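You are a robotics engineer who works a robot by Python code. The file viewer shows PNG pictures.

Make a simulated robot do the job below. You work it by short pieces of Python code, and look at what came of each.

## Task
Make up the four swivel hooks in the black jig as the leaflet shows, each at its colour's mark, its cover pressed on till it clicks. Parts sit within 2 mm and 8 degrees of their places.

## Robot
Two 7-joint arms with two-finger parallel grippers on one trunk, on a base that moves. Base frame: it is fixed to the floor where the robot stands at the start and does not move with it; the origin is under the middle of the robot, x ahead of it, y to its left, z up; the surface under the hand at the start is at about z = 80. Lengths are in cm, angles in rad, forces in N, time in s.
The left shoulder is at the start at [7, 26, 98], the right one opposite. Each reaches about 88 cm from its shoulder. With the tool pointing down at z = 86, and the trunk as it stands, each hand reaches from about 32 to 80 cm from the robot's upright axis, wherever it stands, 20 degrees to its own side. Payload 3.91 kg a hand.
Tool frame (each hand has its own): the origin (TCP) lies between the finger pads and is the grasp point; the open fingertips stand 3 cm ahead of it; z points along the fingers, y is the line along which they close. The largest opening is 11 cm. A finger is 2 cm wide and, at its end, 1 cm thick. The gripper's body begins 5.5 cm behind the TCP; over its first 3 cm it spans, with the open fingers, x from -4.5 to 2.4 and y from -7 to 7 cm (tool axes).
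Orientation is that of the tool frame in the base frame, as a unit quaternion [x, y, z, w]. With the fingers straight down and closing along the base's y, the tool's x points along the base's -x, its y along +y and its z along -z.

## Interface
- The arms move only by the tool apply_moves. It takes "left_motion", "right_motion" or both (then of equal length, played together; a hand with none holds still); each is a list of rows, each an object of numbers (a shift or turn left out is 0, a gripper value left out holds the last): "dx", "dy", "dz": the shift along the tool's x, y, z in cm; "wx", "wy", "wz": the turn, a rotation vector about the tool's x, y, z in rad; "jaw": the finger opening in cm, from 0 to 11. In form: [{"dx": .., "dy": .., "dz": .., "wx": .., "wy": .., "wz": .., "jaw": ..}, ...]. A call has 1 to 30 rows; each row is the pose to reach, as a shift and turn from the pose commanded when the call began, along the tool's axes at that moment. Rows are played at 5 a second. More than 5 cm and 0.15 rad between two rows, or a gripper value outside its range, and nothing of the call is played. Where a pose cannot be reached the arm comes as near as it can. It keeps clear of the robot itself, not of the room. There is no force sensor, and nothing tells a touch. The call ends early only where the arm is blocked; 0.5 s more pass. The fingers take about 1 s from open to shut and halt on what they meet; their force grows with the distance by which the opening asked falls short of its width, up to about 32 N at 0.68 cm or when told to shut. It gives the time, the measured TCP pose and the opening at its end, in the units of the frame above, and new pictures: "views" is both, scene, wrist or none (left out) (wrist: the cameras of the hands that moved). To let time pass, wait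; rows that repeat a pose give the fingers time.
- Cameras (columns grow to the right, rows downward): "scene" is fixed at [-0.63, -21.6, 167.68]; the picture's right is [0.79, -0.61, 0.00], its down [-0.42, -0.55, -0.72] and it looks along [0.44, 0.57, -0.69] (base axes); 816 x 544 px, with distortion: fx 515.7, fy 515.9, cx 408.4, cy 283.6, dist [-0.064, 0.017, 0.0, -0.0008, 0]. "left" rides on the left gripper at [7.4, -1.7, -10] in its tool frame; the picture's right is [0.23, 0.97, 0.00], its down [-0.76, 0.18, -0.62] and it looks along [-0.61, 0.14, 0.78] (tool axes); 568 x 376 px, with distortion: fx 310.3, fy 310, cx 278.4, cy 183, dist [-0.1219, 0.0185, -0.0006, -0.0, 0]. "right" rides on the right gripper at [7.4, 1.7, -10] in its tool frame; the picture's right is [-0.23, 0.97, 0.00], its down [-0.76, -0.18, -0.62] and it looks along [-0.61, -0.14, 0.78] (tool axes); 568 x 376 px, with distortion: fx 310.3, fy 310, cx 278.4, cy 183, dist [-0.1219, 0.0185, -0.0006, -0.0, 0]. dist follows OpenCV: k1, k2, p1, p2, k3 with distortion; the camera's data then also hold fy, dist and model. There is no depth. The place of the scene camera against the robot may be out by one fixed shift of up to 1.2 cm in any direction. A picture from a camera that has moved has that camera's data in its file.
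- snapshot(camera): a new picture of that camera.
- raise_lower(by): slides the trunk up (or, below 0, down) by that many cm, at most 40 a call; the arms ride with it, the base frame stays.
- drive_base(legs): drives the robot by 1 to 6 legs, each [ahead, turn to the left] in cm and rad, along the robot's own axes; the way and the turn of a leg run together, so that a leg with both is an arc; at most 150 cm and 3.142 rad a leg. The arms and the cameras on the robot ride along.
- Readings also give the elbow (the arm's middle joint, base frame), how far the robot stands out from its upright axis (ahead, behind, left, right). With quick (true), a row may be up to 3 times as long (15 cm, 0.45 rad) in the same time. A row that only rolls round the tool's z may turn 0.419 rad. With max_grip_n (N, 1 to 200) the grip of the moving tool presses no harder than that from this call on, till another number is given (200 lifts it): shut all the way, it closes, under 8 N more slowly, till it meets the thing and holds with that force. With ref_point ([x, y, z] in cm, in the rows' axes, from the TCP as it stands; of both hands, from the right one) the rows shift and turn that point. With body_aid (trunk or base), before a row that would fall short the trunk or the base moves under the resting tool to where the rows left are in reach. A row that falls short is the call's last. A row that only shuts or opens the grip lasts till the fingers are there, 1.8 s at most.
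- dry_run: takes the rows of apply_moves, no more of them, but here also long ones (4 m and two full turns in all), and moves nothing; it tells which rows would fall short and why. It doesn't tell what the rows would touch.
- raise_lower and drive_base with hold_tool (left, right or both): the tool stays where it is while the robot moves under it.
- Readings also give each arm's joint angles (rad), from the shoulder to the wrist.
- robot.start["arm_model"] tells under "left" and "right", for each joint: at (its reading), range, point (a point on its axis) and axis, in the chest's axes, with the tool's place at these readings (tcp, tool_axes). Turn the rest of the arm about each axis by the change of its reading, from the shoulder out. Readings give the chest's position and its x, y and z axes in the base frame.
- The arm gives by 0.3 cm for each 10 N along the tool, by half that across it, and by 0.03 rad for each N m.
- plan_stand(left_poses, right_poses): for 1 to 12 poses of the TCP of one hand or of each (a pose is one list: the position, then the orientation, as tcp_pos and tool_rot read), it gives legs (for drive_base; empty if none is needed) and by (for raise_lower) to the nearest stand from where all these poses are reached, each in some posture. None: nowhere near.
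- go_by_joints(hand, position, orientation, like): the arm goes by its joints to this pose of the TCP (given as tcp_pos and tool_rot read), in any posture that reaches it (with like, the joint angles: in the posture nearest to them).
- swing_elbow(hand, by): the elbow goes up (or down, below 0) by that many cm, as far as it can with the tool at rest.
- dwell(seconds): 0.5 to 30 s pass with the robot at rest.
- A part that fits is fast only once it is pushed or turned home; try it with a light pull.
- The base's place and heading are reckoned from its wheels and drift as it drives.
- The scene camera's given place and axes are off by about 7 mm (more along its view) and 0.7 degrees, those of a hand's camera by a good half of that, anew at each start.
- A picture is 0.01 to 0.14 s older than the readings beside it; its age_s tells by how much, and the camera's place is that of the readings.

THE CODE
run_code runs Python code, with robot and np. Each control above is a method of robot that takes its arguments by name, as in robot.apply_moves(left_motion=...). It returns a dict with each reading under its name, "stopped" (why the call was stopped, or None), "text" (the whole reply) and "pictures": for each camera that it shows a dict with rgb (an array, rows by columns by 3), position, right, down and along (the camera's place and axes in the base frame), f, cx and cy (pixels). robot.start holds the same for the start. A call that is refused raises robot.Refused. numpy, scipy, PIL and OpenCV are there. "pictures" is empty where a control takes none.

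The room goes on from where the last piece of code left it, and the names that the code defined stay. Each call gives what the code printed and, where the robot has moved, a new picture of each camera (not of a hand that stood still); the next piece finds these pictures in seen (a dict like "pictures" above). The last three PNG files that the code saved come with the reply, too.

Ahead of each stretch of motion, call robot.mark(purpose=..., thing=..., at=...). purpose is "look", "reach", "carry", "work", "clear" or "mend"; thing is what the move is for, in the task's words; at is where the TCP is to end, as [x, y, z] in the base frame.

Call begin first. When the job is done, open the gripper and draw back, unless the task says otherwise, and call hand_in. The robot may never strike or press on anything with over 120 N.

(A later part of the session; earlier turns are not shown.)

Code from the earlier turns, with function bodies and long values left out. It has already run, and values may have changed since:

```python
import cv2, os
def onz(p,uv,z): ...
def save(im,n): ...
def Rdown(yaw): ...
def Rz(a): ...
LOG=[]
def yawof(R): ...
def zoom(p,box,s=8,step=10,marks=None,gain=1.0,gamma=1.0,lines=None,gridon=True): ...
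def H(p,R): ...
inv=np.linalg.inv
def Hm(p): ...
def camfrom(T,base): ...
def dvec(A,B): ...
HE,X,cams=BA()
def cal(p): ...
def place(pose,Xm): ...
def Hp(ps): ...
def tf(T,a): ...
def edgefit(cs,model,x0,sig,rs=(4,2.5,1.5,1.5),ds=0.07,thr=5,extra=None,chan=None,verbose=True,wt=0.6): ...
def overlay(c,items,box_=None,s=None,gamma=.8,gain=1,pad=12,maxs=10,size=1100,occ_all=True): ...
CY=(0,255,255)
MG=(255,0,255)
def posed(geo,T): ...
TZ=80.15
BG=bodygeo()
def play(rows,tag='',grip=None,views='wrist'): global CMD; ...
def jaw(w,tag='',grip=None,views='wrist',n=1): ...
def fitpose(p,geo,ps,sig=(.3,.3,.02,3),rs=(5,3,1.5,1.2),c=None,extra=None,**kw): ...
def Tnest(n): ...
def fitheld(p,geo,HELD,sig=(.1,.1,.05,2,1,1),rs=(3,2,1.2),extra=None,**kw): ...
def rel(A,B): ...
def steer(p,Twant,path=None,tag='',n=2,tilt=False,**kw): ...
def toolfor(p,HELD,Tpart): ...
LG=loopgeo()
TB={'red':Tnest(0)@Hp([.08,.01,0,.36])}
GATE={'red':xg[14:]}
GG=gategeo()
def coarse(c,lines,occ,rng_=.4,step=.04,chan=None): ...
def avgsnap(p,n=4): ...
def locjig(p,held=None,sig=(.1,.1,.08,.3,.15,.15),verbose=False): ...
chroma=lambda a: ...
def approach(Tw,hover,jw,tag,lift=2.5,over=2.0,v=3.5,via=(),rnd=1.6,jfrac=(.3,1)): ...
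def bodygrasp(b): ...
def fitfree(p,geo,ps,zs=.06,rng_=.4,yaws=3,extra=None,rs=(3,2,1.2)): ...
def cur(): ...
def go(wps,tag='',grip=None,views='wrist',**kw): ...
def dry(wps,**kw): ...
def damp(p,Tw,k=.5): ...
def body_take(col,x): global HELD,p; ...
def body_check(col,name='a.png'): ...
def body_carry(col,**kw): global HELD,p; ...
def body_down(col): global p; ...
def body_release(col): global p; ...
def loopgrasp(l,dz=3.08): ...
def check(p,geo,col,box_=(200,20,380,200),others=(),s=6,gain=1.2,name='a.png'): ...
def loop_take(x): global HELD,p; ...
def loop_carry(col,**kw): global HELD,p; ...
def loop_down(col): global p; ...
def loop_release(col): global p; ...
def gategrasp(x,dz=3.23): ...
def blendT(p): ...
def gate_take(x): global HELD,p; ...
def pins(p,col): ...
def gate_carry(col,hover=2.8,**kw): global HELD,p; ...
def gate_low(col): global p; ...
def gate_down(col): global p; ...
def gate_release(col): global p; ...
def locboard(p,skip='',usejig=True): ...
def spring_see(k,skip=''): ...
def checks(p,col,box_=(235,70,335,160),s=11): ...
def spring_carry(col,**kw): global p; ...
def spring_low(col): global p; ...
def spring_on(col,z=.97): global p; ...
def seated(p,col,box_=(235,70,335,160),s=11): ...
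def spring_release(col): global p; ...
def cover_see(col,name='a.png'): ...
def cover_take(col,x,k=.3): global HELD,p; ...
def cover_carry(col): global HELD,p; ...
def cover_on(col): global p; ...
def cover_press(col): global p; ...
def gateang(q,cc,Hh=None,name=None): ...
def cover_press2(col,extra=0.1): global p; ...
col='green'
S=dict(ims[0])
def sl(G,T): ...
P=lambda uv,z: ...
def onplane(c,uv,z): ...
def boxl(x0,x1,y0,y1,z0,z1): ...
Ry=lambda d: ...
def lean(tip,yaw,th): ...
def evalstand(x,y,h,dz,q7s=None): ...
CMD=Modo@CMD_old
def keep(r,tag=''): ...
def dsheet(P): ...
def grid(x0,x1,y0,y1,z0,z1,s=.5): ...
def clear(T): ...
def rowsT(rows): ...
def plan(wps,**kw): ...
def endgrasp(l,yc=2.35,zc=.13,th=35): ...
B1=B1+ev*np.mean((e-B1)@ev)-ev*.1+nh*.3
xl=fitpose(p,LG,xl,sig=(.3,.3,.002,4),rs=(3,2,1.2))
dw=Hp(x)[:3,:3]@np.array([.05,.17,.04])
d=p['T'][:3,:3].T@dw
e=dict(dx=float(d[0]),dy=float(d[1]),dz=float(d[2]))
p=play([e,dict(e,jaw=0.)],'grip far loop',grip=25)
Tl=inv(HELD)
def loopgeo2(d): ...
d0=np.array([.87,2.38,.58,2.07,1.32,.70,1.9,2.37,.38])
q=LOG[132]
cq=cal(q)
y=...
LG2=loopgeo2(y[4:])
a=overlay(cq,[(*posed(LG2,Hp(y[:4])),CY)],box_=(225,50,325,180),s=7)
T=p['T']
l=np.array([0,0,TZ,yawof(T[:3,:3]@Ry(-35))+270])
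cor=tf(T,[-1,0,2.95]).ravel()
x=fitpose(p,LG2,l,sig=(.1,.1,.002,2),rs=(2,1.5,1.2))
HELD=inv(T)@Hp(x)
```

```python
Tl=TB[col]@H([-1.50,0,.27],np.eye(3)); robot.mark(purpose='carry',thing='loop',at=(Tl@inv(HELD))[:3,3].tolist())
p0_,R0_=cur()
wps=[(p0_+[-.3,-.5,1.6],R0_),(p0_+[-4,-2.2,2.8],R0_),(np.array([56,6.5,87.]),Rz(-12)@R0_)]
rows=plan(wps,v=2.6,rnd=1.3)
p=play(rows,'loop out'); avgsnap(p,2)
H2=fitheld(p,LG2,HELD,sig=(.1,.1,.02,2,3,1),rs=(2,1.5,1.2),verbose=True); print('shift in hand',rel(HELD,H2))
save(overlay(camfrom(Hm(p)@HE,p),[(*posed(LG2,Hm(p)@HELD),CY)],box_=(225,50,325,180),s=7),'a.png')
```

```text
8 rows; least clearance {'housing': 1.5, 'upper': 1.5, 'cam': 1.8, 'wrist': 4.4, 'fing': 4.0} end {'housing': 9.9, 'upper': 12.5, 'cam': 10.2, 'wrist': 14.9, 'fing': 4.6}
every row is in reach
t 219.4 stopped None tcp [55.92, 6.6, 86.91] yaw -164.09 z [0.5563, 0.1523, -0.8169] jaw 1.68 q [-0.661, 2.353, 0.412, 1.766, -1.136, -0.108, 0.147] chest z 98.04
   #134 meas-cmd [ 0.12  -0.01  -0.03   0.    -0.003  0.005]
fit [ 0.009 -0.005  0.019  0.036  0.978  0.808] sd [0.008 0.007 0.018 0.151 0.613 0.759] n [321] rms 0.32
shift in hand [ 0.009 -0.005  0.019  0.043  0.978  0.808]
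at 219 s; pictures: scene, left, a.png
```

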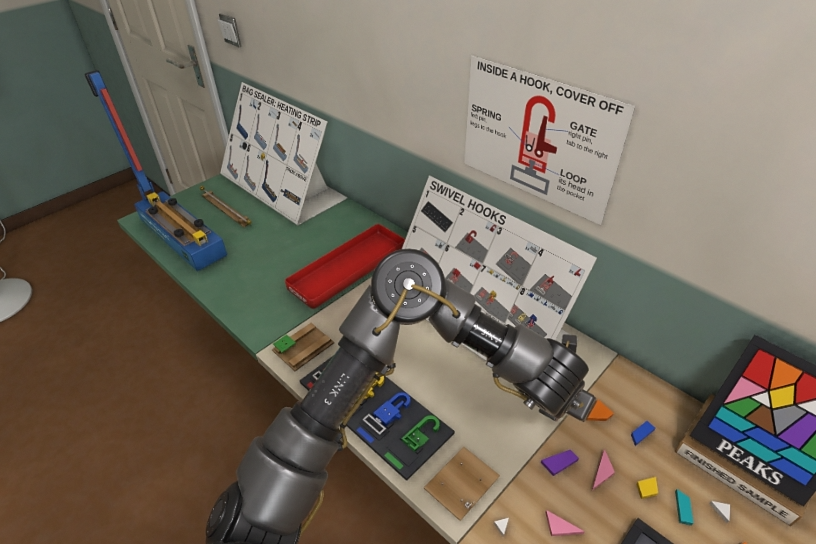

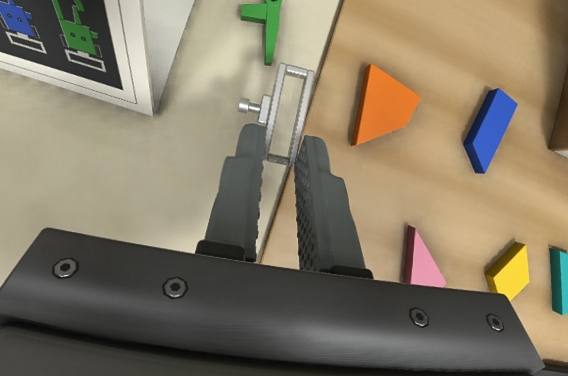

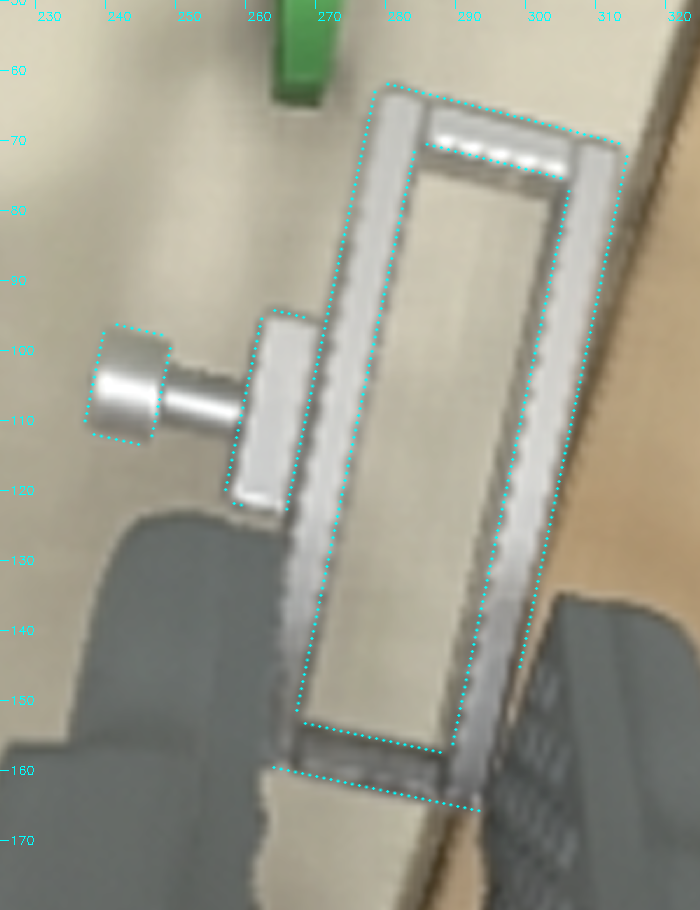

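```python
Pgate=p
Tt=Tl@inv(HELD); print(Tt)
p0_,R0_=cur()
wps=[(np.array([40,15,88.3]),Rz(-50)@R0_),(Tt[:3,3]+[0.6,-.3,3.3],Tt[:3,:3]),(Tt[:3,3]+[0,0,1.3],Tt[:3,:3])]
rows=plan(wps,v=2.8,rnd=1.6)
print([np.round(tf(T_,[-1,0,2.95]).ravel(),1).tolist() for T_ in rowsT(rows)])
```

```text
[[ 0.143 -0.985  0.094 27.107]
 [-0.809 -0.171 -0.563 21.983]
 [ 0.571  0.004 -0.821 84.492]
 [ 0.     0.     0.     1.   ]]
14 rows; least clearance {'housing': 10.5, 'upper': 13.2, 'cam': 10.9, 'wrist': 15.5, 'fing': 4.5} end {'housing': 24.0, 'upper': 25.0, 'cam': 28.6, 'wrist': 27.7, 'fing': 25.0}
every row is in reach
[[55.4, 7.4, 84.1], [53.0, 8.6, 84.3], [50.5, 9.8, 84.5], [48.0, 11.0, 84.7], [45.6, 12.2, 84.9], [43.1, 13.4, 85.1], [40.6, 14.5, 85.2], [38.3, 15.6, 85.2], [36.1, 16.7, 85.1], [33.8, 17.8, 85.0], [31.6, 19.0, 84.9], [29.3, 20.1, 84.8], [27.6, 21.0, 83.8], [27.2, 21.1, 82.8]]
at 219 s; pictures: scene
```

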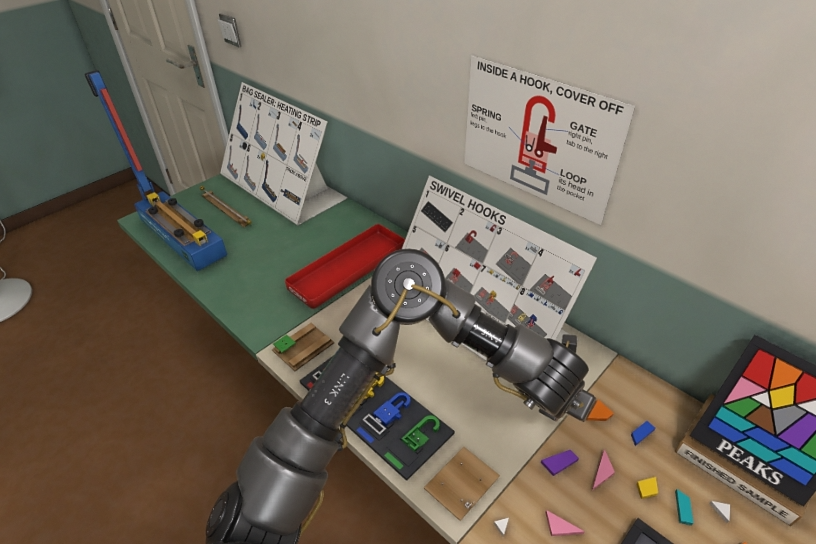

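```python
p=play(rows,'loop over green'); avgsnap(p,3)
H2=fitheld(p,LG2,HELD,sig=(.1,.1,.005,2,1,.3),rs=(2,1.5,1.2),verbose=True); print('shift in hand',rel(HELD,H2))
def checkl(p,name='a.png'):
    T=locjig(p,(LG,HELD)); print('T-cmd',dvec(T,CMD))
    x=fitpose(p,BG,rel(np.eye(4),TB[col])[:4],sig=(.1,.1,.003,1),rs=(3,2,1.2),verbose=False,extra=[(LG[1],T@HELD)]); print('body in nest',rel(Tnest(3),Hp(x))); Tb=Hp(x)
    r=rel(Tb,T@HELD); print('loop in body',r,'head',tf(inv(Tb)@T@HELD,np.array([[1.9,0,.34],[2.365,0,.34],[1.336,0,0]])).round(2).tolist())
    print('finger corners',tf(inv(Tb)@T,np.array([[-1,-p['jaw']/2,2.95],[1,-p['jaw']/2,2.95]])).round(2).tolist())
    save(overlay(cal(p),[(*posed(BG,Tb),CY),(*posed(LG2,T@HELD),MG)],box_=(170,45,330,185),s=7),name); return Tb
Tb=checkl(p)
```

```text
t 222.7 stopped None tcp [27.09, 22.06, 85.72] yaw 99.92 z [0.0963, -0.5667, -0.8183] jaw 1.68 q [1.19, 2.3, -1.093, 2.403, -0.883, 0.543, -1.82] chest z 97.91
   #135 meas-cmd [ 0.183 -0.033 -0.012 -0.001 -0.001 -0.004]
fit [-0.002  0.029 -0.    -0.002  0.765  0.085] sd [0.005 0.005 0.005 0.166 0.539 0.292] n [284] rms 0.40
shift in hand [-0.002  0.029 -0.    -0.002  0.765  0.085]
T-cmd [ 0.124 -0.087 -0.05   0.003 -0.008  0.   ]
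body in nest [ 0.029 -0.012 -0.003  0.086  0.     0.   ]
loop in body [-1.417 -0.097  1.471  0.237 -0.156 -0.563] head [[0.48, -0.09, 1.83], [0.94, -0.09, 1.83], [-0.08, -0.09, 1.48]]
finger corners [[-0.6, 2.37, 1.56], [-0.58, 0.73, 2.7]]
at 223 s; pictures: scene, left, a.png
```

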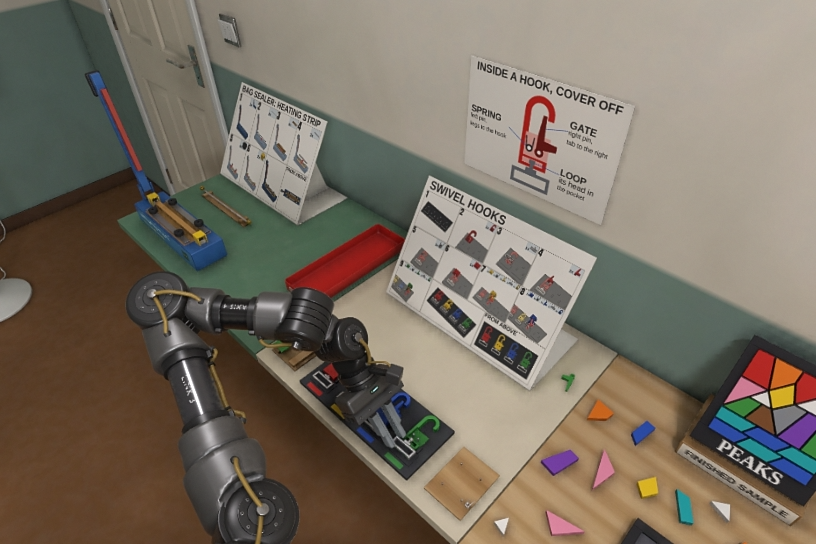

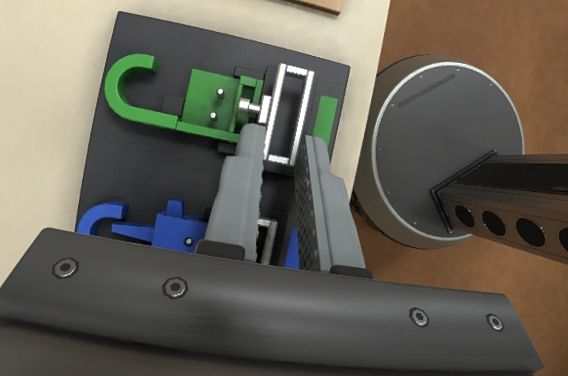

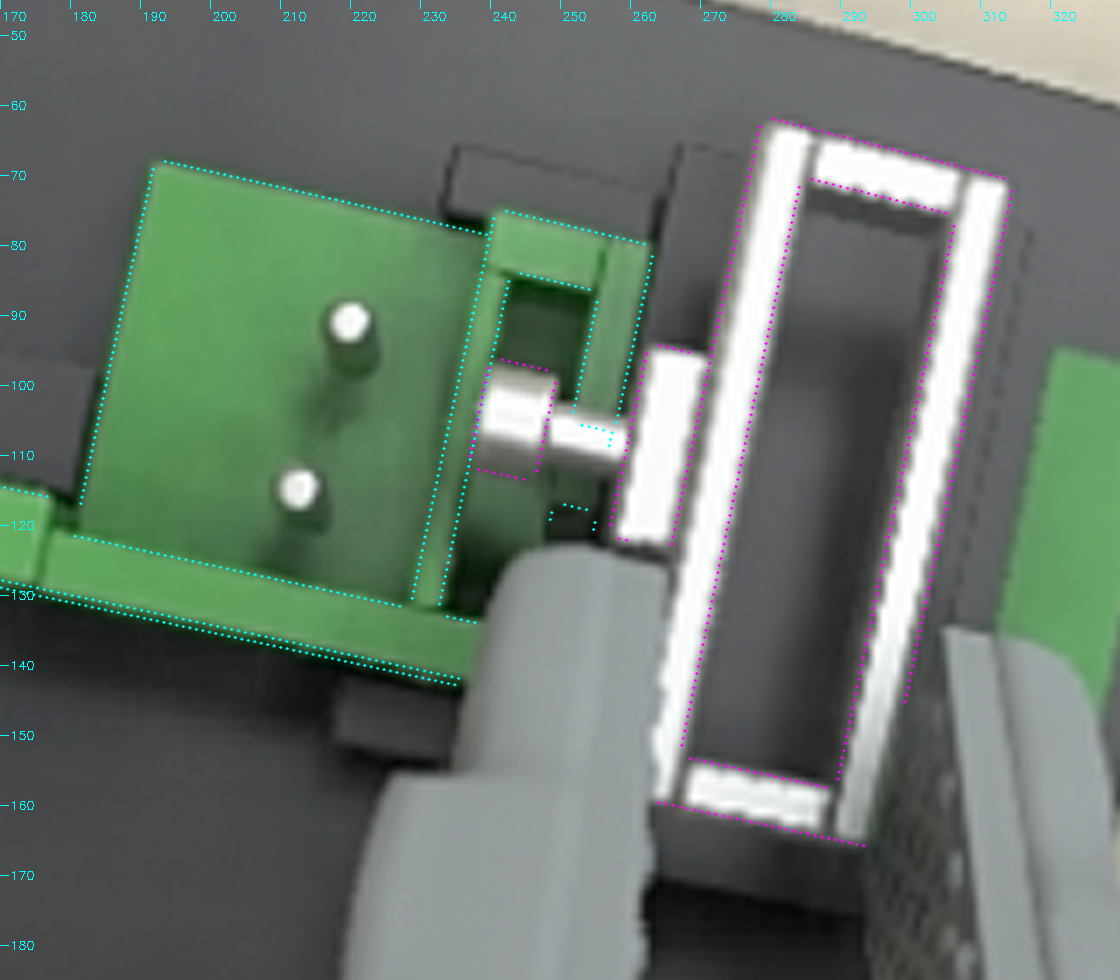

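```python
TB[col]=Tb
p=steer(p,damp(p,toolfor(p,HELD,TB[col]@H([-1.485,0,.48],np.eye(3))),.3),path=[(1,.12),(1,.35),(1,.7),(1,1)],tag='loop in'); avgsnap(p,3)
H2=fitheld(p,LG2,HELD,sig=(.1,.1,.005,2,2,.3),rs=(2,1.5,1.2),verbose=True)
Tb=checkl(p)
```

```text
t 223.9 stopped None tcp [26.96, 21.98, 84.81] yaw 99.96 z [0.0994, -0.5666, -0.8179] jaw 1.68 q [1.201, 2.299, -1.129, 2.41, -0.874, 0.517, -1.833] chest z 97.91
   #136 meas-cmd [ 0.114 -0.172  0.069 -0.001 -0.003  0.002]
fit [-0.003  0.028  0.    -0.19   0.958  0.065] sd [0.004 0.005 0.005 0.178 0.613 0.29 ] n [272] rms 0.40
T-cmd [ 0.051 -0.126  0.083  0.003 -0.009  0.006]
body in nest [ 0.004 -0.029 -0.005  0.128  0.     0.   ]
loop in body [-1.512 -0.041  0.617  0.275 -0.178 -0.638] head [[0.38, -0.03, 0.98], [0.85, -0.03, 0.98], [-0.18, -0.03, 0.63]]
finger corners [[-0.7, 2.43, 0.7], [-0.68, 0.79, 1.85]]
at 224 s; pictures: scene, left, a.png
```

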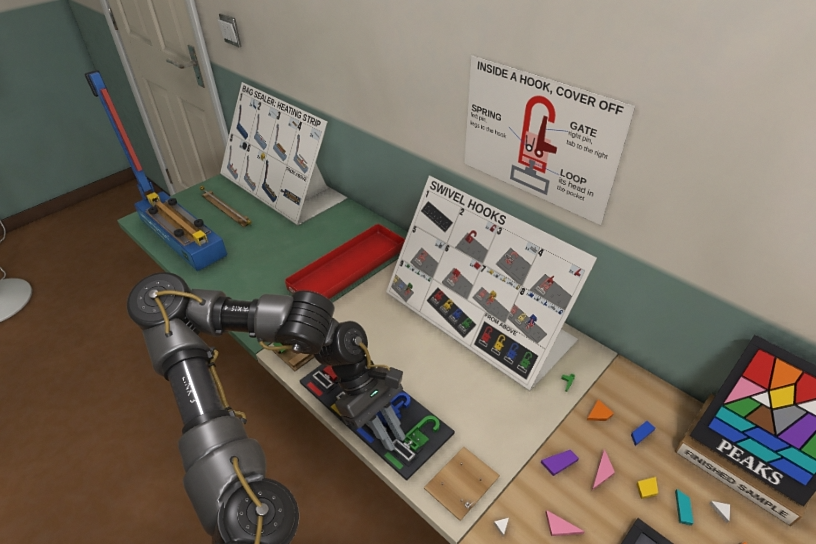

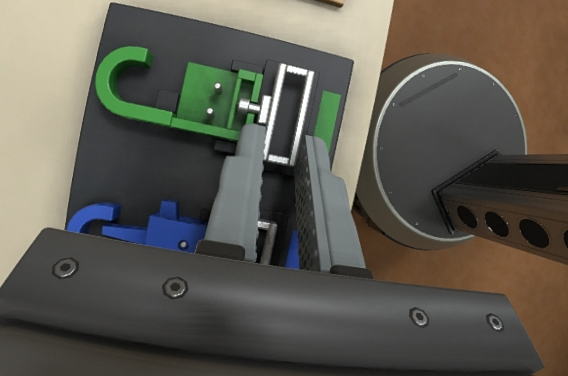

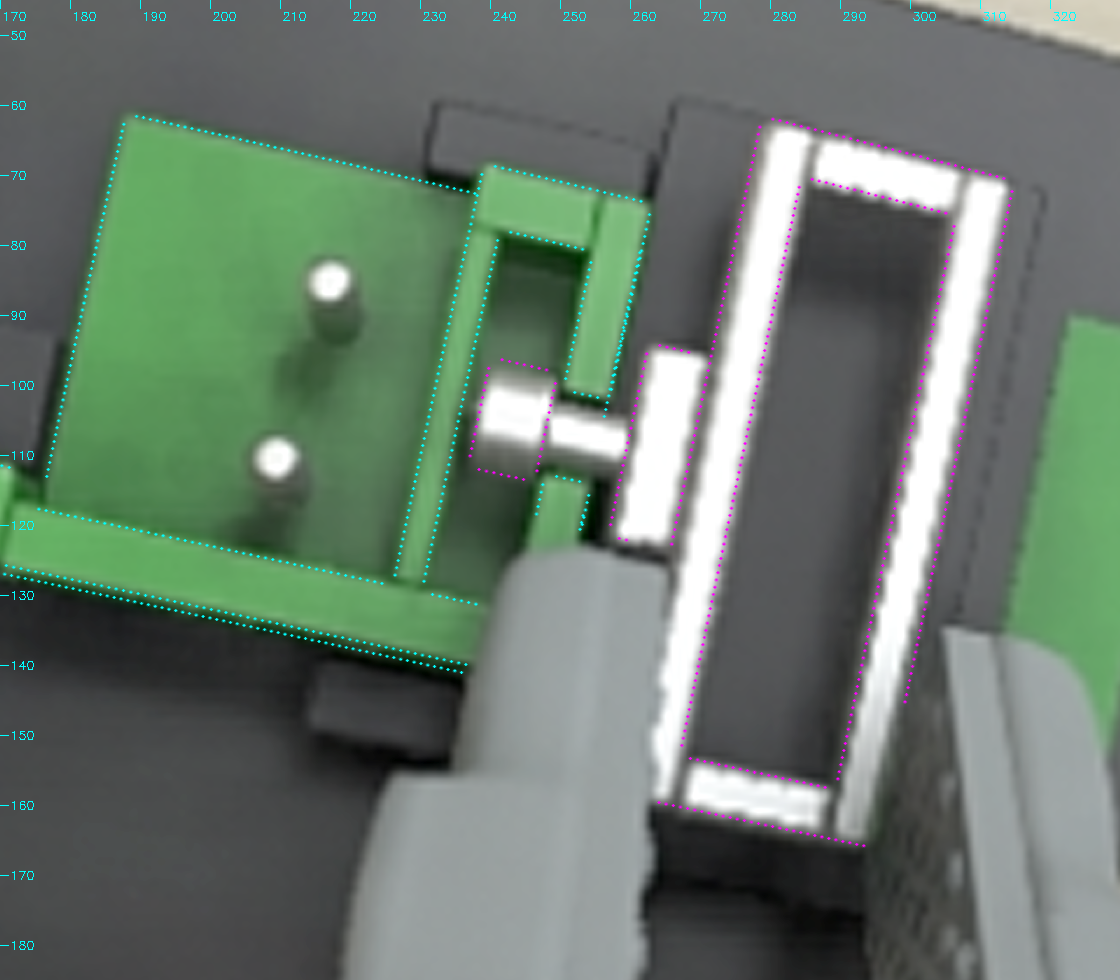

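```python
dw=TB[col][:3,:3]@np.array([.03,.03,-.13]); d=p['T'][:3,:3].T@dw; e=dict(dx=float(d[0]),dy=float(d[1]),dz=float(d[2]))
p=play([e],'loop lower',views='none')
robot.mark(purpose='clear',thing='loop',at=(cur()[0]+[0,0,3]).tolist())
p=jaw(2.3,'loop released'); avgsnap(p,3)
T=locjig(p,(LG,HELD)); x=fitpose(p,BG,rel(np.eye(4),TB[col])[:4],sig=(.1,.1,.003,1),rs=(3,2,1.2),verbose=False,extra=[(LG[1],T@HELD)]); TB[col]=Hp(x); print('body in nest',rel(Tnest(3),TB[col]))
y=edgefit([cal(p)],lambda y,k:posed(LG2,TB[col]@Hp(y)),[-1.485,0,.27,0,0,0],(.1,.1,.2,3,5,.5),rs=(3,2,1.2)); print('loop in body',y)
save(overlay(cal(p),[(*posed(BG,TB[col]),CY),(*posed(LG2,TB[col]@Hp(y)),MG)],box_=(170,45,330,185),s=7),'a.png')
```

```text
t 224.6 stopped None tcp [26.91, 22.12, 84.68] yaw 99.96 z [0.0994, -0.5666, -0.8179] jaw 1.68 q [1.201, 2.297, -1.134, 2.41, -0.874, 0.513, -1.836] chest z 97.91
t 225.4 stopped None tcp [26.95, 22.14, 84.64] yaw 99.96 z [0.0994, -0.5666, -0.8179] jaw 2.28 q [1.201, 2.295, -1.136, 2.409, -0.874, 0.513, -1.838] chest z 97.91
   #137 meas-cmd [ 0.08  -0.046  0.029 -0.001 -0.003  0.002]
body in nest [ 0.016 -0.019 -0.005  0.034  0.     0.   ]
fit [-1.482 -0.07   0.026  0.229 -2.313 -0.506] sd [0.006 0.011 0.034 0.191 1.    0.462] n [298] rms 0.35
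loop in body [-1.482 -0.07   0.026  0.229 -2.313 -0.506]
at 225 s; pictures: scene, left, a.png
```

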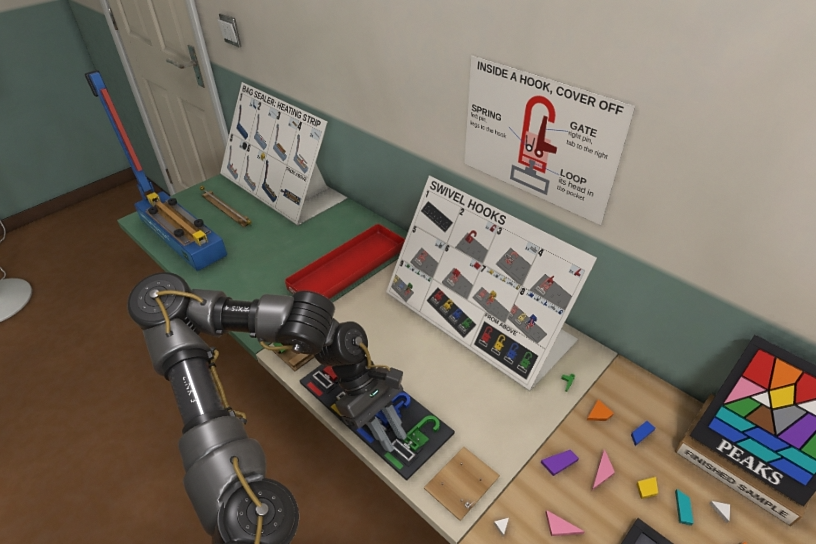

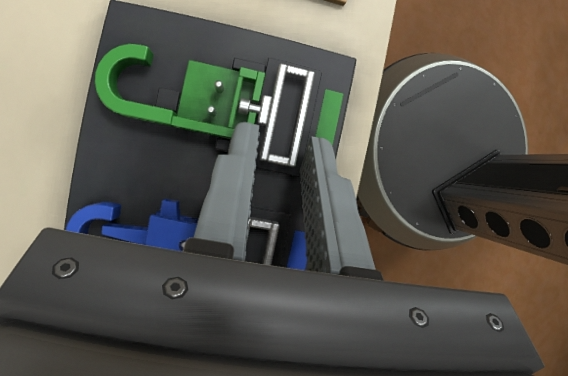

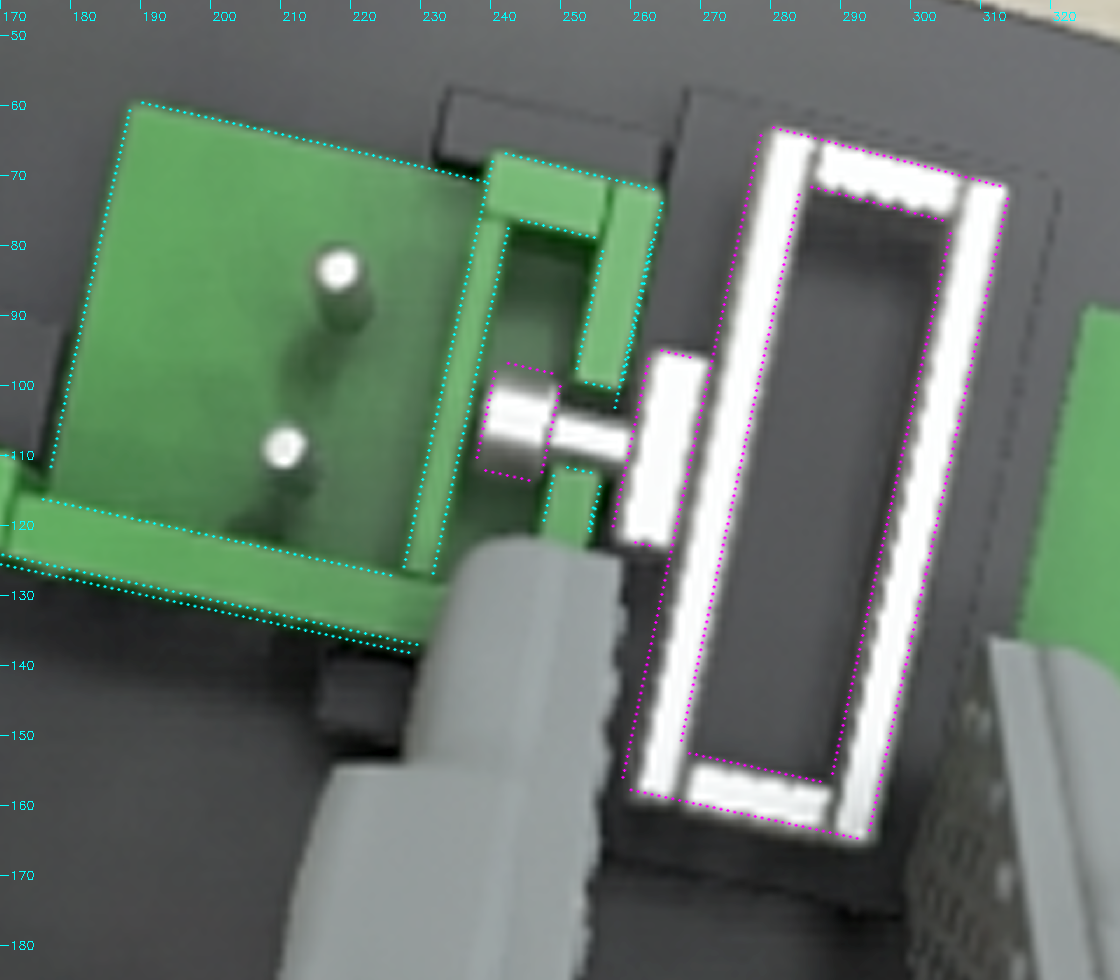

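```python
blendT(Pgate); c=cal(Pgate); g=GATE['green'].copy(); Ls,oc=posed(GG,Hp(g)); g[:2]+=coarse(c,Ls,oc,rng_=.6); g=fitpose(Pgate,GG,g,sig=(.3,.3,.002,5),rs=(3,2,1.2)); print(GATE['green'],g); GATE['green']=g
print('leaflet corner',onz(c,np.array([[153.5,116.]]),TZ),B1)
def armgrasp(g,xc=2.6,zc=.13,th=35):
    R=Rdown(g[3]-1.2)@Ry(th); corner=place(g,[xc,.035,zc])[0]
    return H(corner-R@np.array([-1.0,0,2.95]),R)
Tg=armgrasp(g); print(Tg[:3,3],clear(Tg))
Th=Tg.copy(); Th[:3,3]+=[-.2,-.2,1.5]
p0_,R0_=cur()
wps=[(p0_+[0,.3,3.3],R0_),(np.array([42,13.5,88.3]),Rz(55)@R0_),(Th[:3,3]+[-4,-1.7,1.8],Th[:3,:3]),(Th[:3,3],Th[:3,:3])]
rows=plan(wps,v=3.2,rnd=1.6,jaw=1.9,jfrac=(.3,1))
print([np.round(tf(T_,[-1,0,2.95]).ravel(),1).tolist() for T_ in rowsT(rows)])
```

```text
fit [  65.983   10.983   80.15  -157.838] sd [0.006 0.011 0.002 0.225] n [197] rms 0.25
[  65.926   10.94    80.15  -159.365] [  65.983   10.983   80.15  -157.838]
leaflet corner [[56.352 14.177 80.15 ]] [56.468 14.254 80.15 ]
[62.773  9.657 83.27 ] {'housing': 2.1, 'upper': 4.7, 'cam': 2.2, 'wrist': 7.0, 'fing': 2.5}
17 rows; least clearance {'housing': 3.1, 'upper': 5.7, 'cam': 3.2, 'wrist': 8.0, 'fing': 2.5} end {'housing': 3.1, 'upper': 5.7, 'cam': 3.2, 'wrist': 8.0, 'fing': 2.5}
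every row is in reach
[[27.2, 21.4, 83.5], [28.4, 20.8, 84.8], [30.5, 19.7, 85.0], [32.6, 18.5, 85.1], [34.8, 17.4, 85.1], [36.9, 16.2, 85.2], [39.1, 15.1, 85.2], [41.2, 14.0, 85.3], [43.6, 12.9, 85.2], [46.2, 12.1, 85.0], [49.0, 11.2, 84.7], [51.7, 10.4, 84.4], [54.4, 9.6, 84.1], [57.1, 8.8, 83.8], [59.8, 8.6, 83.3], [62.4, 9.3, 82.2], [63.4, 9.8, 81.8]]
at 225 s; pictures: scene
```

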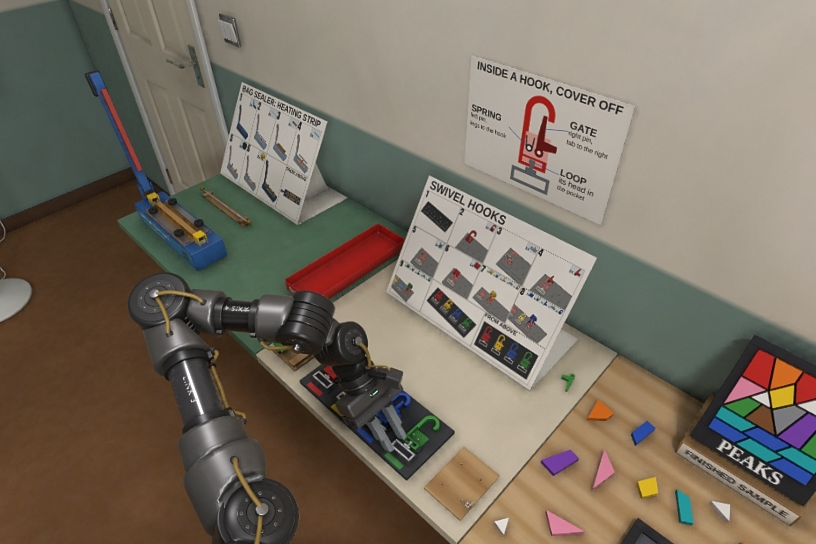

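```python
robot.mark(purpose='reach',thing='green gate',at=Tg[:3,3].tolist())
p=play(rows,'over green gate'); avgsnap(p,3); blendT(p)
c=cal(p); x=g.copy(); Ls,oc=posed(GG,Hp(x)); x[:2]+=coarse(c,Ls,oc,rng_=.4)
xf=fitpose(p,GG,x,sig=(.2,.2,.3,4),rs=(3,2,1.2)); x=fitpose(p,GG,x,sig=(.2,.2,.002,4),rs=(3,2,1.2))
save(overlay(cal(p),[(*posed(GG,Hp(x)),MG)],pad=30),'a.png')
```

```text
t 229.4 stopped None tcp [62.59, 9.59, 84.68] yaw -158.57 z [0.5384, 0.202, -0.8181] jaw 1.9 q [-0.784, 2.377, 0.328, 1.471, -1.009, -0.016, 0.04] chest z 97.94
   #138 meas-cmd [ 0.217  0.023 -0.03  -0.002 -0.002 -0.001]
fit [  65.987   11.001   80.14  -157.785] sd [0.014 0.009 0.071 0.202] n [181] rms 0.26
fit [  65.985   11.002   80.15  -157.779] sd [0.008 0.008 0.002 0.2  ] n [180] rms 0.26
at 229 s; pictures: scene, left, a.png
```

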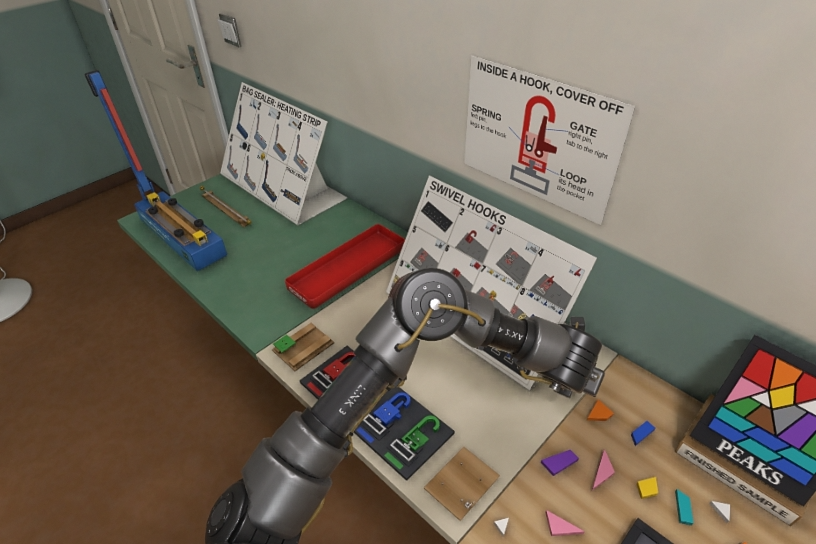

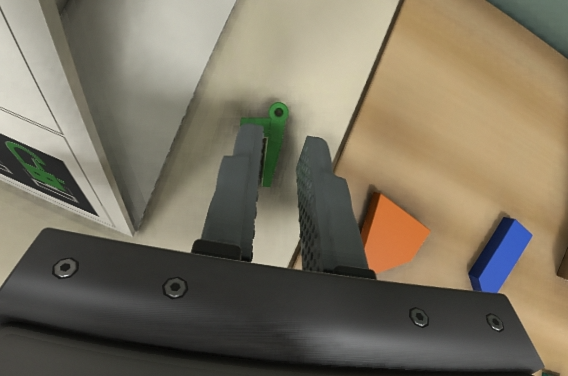

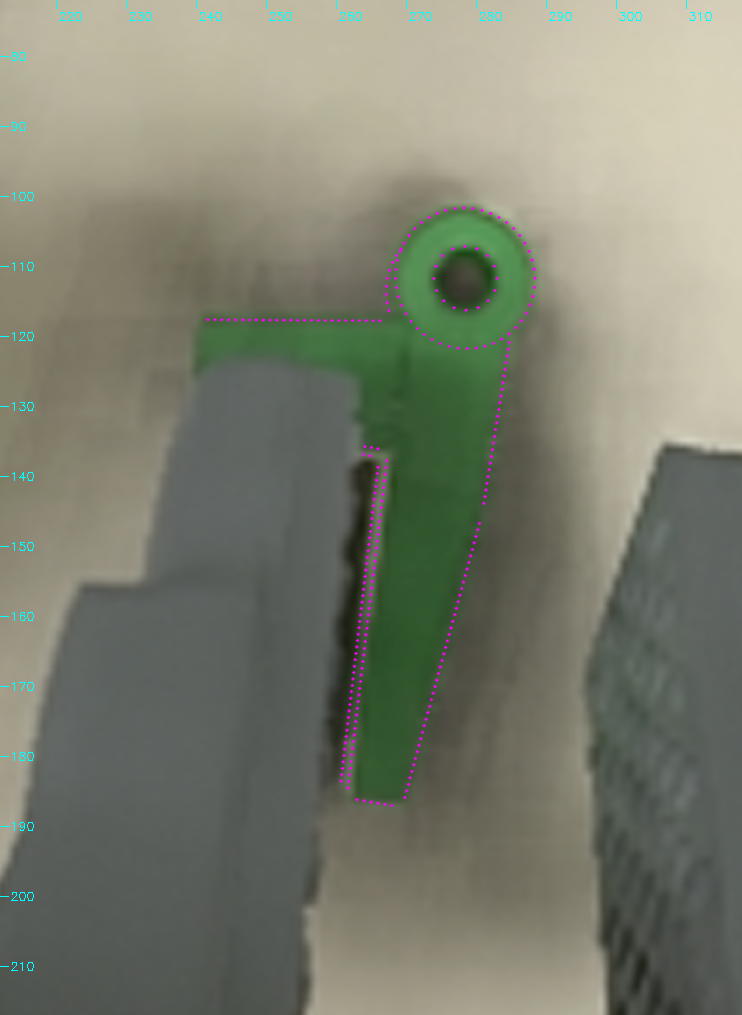

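```python
p=steer(p,damp(p,armgrasp(x),.3),path=[(.8,.25),(1,.62),(1,.9),(1,1)],tag='at green gate'); avgsnap(p,3); blendT(p)
xf=fitpose(p,GG,x,sig=(.2,.2,.3,4),rs=(3,2,1.2)); x=fitpose(p,GG,x,sig=(.2,.2,.002,4),rs=(3,2,1.2))
Tl=inv(Hp(x))@p['T']; print('corners in gate',tf(Tl,np.array([[-1,-p['jaw']/2,2.95],[-1,p['jaw']/2,2.95]])),clear(p['T']))
save(overlay(cal(p),[(*posed(GG,Hp(x)),MG)],pad=30),'a.png')
```

```text
t 230.6 stopped None tcp [62.71, 9.78, 83.29] yaw -158.57 z [0.5384, 0.202, -0.8181] jaw 1.9 q [-0.808, 2.368, 0.326, 1.477, -0.99, -0.037, 0.049] chest z 97.94
   #139 meas-cmd [ 0.24   0.01   0.039 -0.002 -0.002  0.001]
fit [  66.027   11.006   80.155 -157.544] sd [0.011 0.008 0.058 0.16 ] n [188] rms 0.18
fit [  66.027   11.006   80.15  -157.548] sd [0.006 0.007 0.002 0.156] n [188] rms 0.18
corners in gate [[ 2.557 -0.891  0.156]
 [ 2.6    1.008  0.17 ]] {'housing': 2.0, 'upper': 4.7, 'cam': 2.2, 'wrist': 7.0, 'fing': 2.5}
at 231 s; pictures: scene, left, a.png
```

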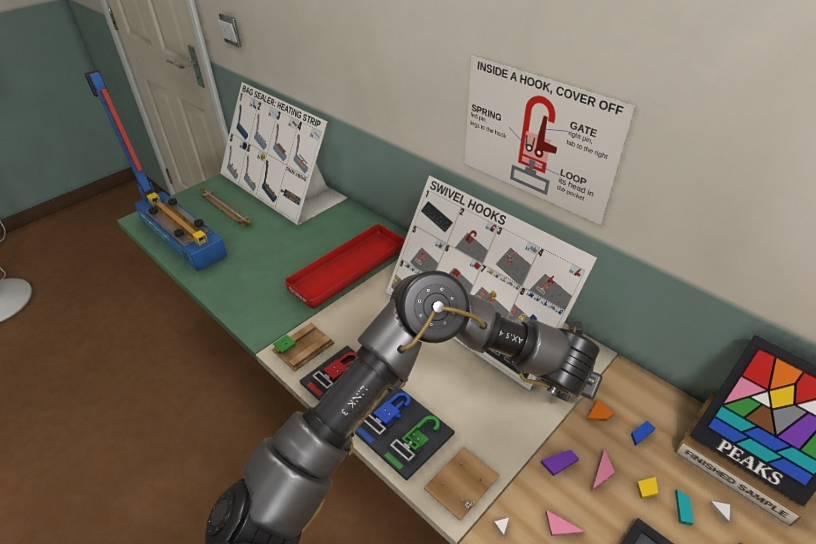

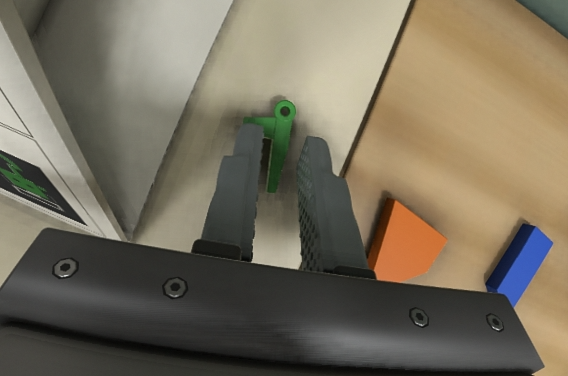

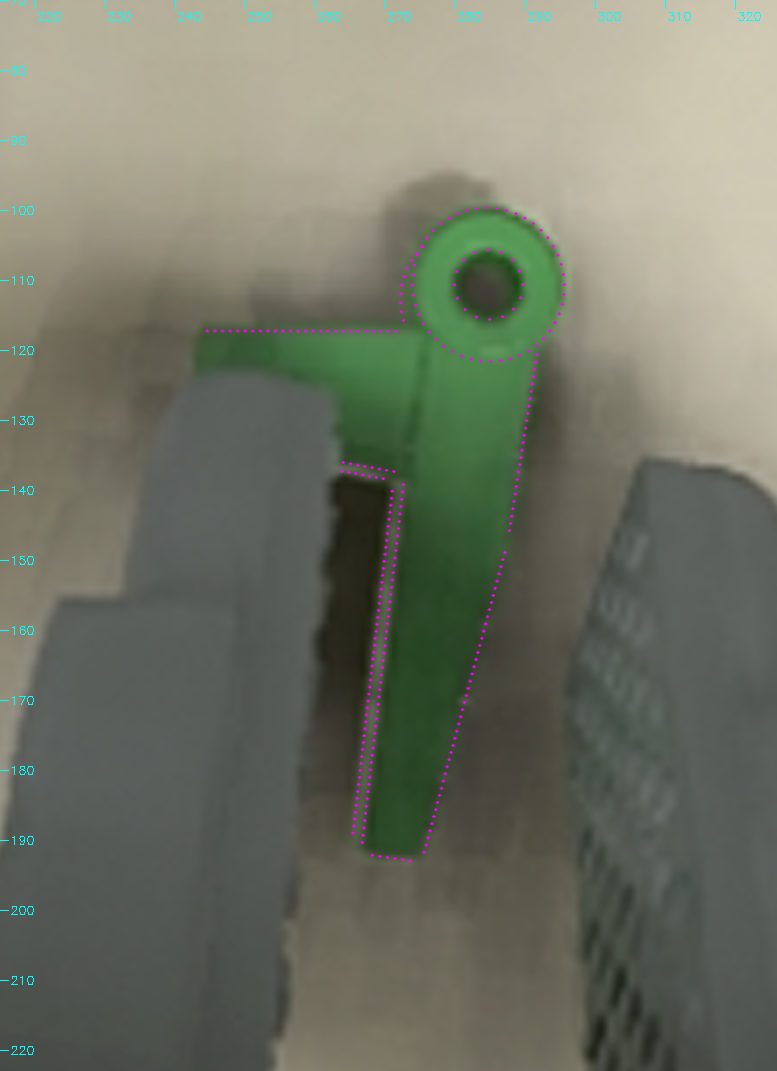

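```python
p=jaw(0,'grip green gate',grip=22); avgsnap(p,3); blendT(p)
c=cal(p)
y=edgefit([c],lambda y,k:posed(GG,Hp(x)@Hp(y)),np.zeros(6),(.15,.15,.1,5,3,3),rs=(3,2,1.2))
x2=fitpose(p,GG,x,sig=(.2,.2,.002,5),rs=(3,2,1.2)); HELD=inv(p['T'])@Hp(x2)
print('corners in gate',tf(inv(HELD),np.array([[-1,-p['jaw']/2,2.95],[-1,p['jaw']/2,2.95]])))
save(overlay(cal(p),[(*posed(GG,Hp(x2)),MG)],box_=(230,85,320,205),s=8,gain=1.3),'a.png')
```

```text
t 231.6 stopped None tcp [62.66, 9.69, 83.28] yaw -158.61 z [0.5348, 0.2013, -0.8206] jaw 0.0 q [-0.81, 2.368, 0.328, 1.475, -0.988, -0.037, 0.051] chest z 97.94
   #140 meas-cmd [ 0.19  -0.08   0.029 -0.003  0.002  0.001]
fit [-0.009  0.009  0.001  0.32  -0.036 -0.056] sd [0.086 0.072 0.099 4.036 2.934 2.917] n [11] rms 0.08
fit [  66.045   10.996   80.15  -157.209] sd [0.069 0.084 0.002 4.239] n [11] rms 0.09
corners in gate [[2.685 0.089 0.155]
 [2.685 0.089 0.155]]
at 232 s; pictures: scene, left, a.png
```

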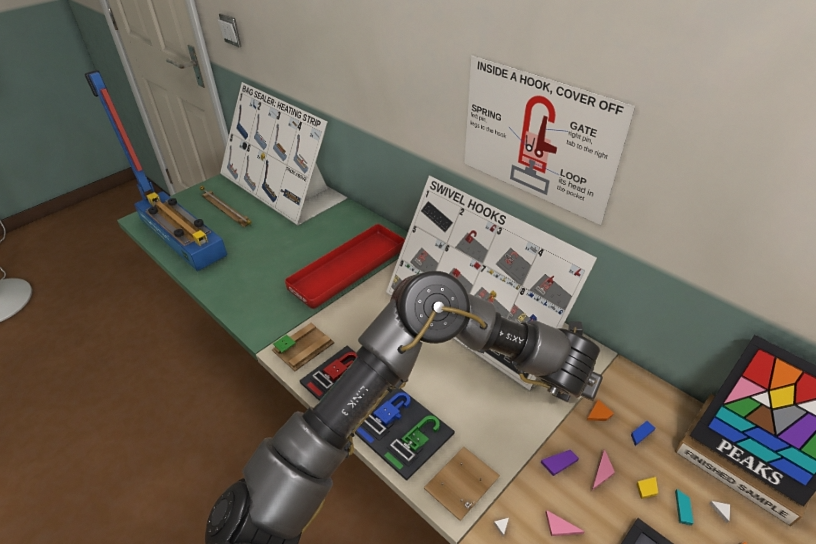

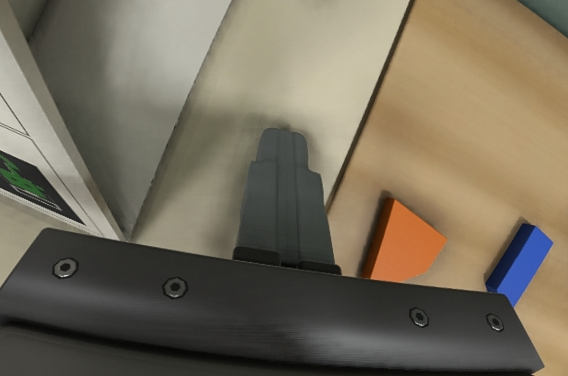

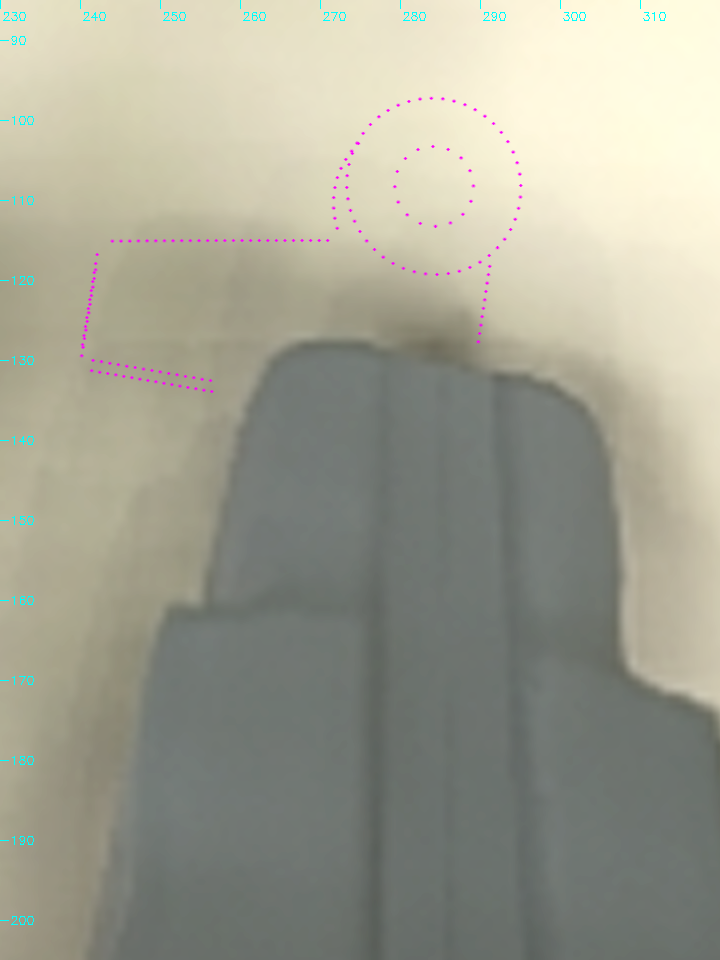

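```python
ims=[robot.snapshot(camera='scene')['pictures']['scene'] for _ in range(6)]
S2=dict(ims[0]); S2['rgb']=np.clip(np.mean([q['rgb'].astype(np.float32) for q in ims],0)+.5,0,255).astype(np.uint8)
a=S2['rgb'].astype(np.float32); b=S['rgb'].astype(np.float32)
gr=lambda a:(a[...,1]-np.maximum(a[...,0],a[...,2]))/(a[...,1]+10)
m=((gr(a)>.2)&(gr(b)<.12)).astype(np.uint8); n,lab,stt,cen=cv2.connectedComponentsWithStats(m)
for i in range(1,n):
    if stt[i,4]>2: print(stt[i],cen[i])
save(zoom(S2,(480,280,720,460),5),'a.png')
d=np.abs(a-b).max(2); save(np.clip(d*3,0,255).astype(np.uint8),'b.png')
rr=robot.snapshot(camera='right')['pictures']['right']; save(zoom(p,(0,0,568,376),2,step=50,gain=1.3),'c.png')
```

```text
[251 218   3   4   5] [252.  219.2]
[257 218  12   7  22] [262.591 220.455]
[270 221   2   3   4] [270.5  221.75]
[250 223   4   5   7] [251.429 224.857]
[252 226   7   8  27] [255.481 230.222]
[286 230   4   3   7] [287.714 231.143]
[229 235   1   3   3] [229. 236.]
[301 250   3   5  10] [302.1 252.1]
[297 252   3   2   4] [298.  252.5]
[294 257   2   3   3] [294.333 258.   ]
[245 263   2   2   3] [245.333 263.667]
[223 296   3   2   4] [223.75 296.5 ]
[271 299   2   3   3] [271.667 300.   ]
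[217 302   3   1   3] [218. 302.]
[218 319  37  35  54] [235.204 335.5  ]
[256 322   3   2   4] [257.25 322.5 ]
[408 415  33  36 467] [423.52  429.565]
at 232 s; pictures: a.png, b.png, c.png
```

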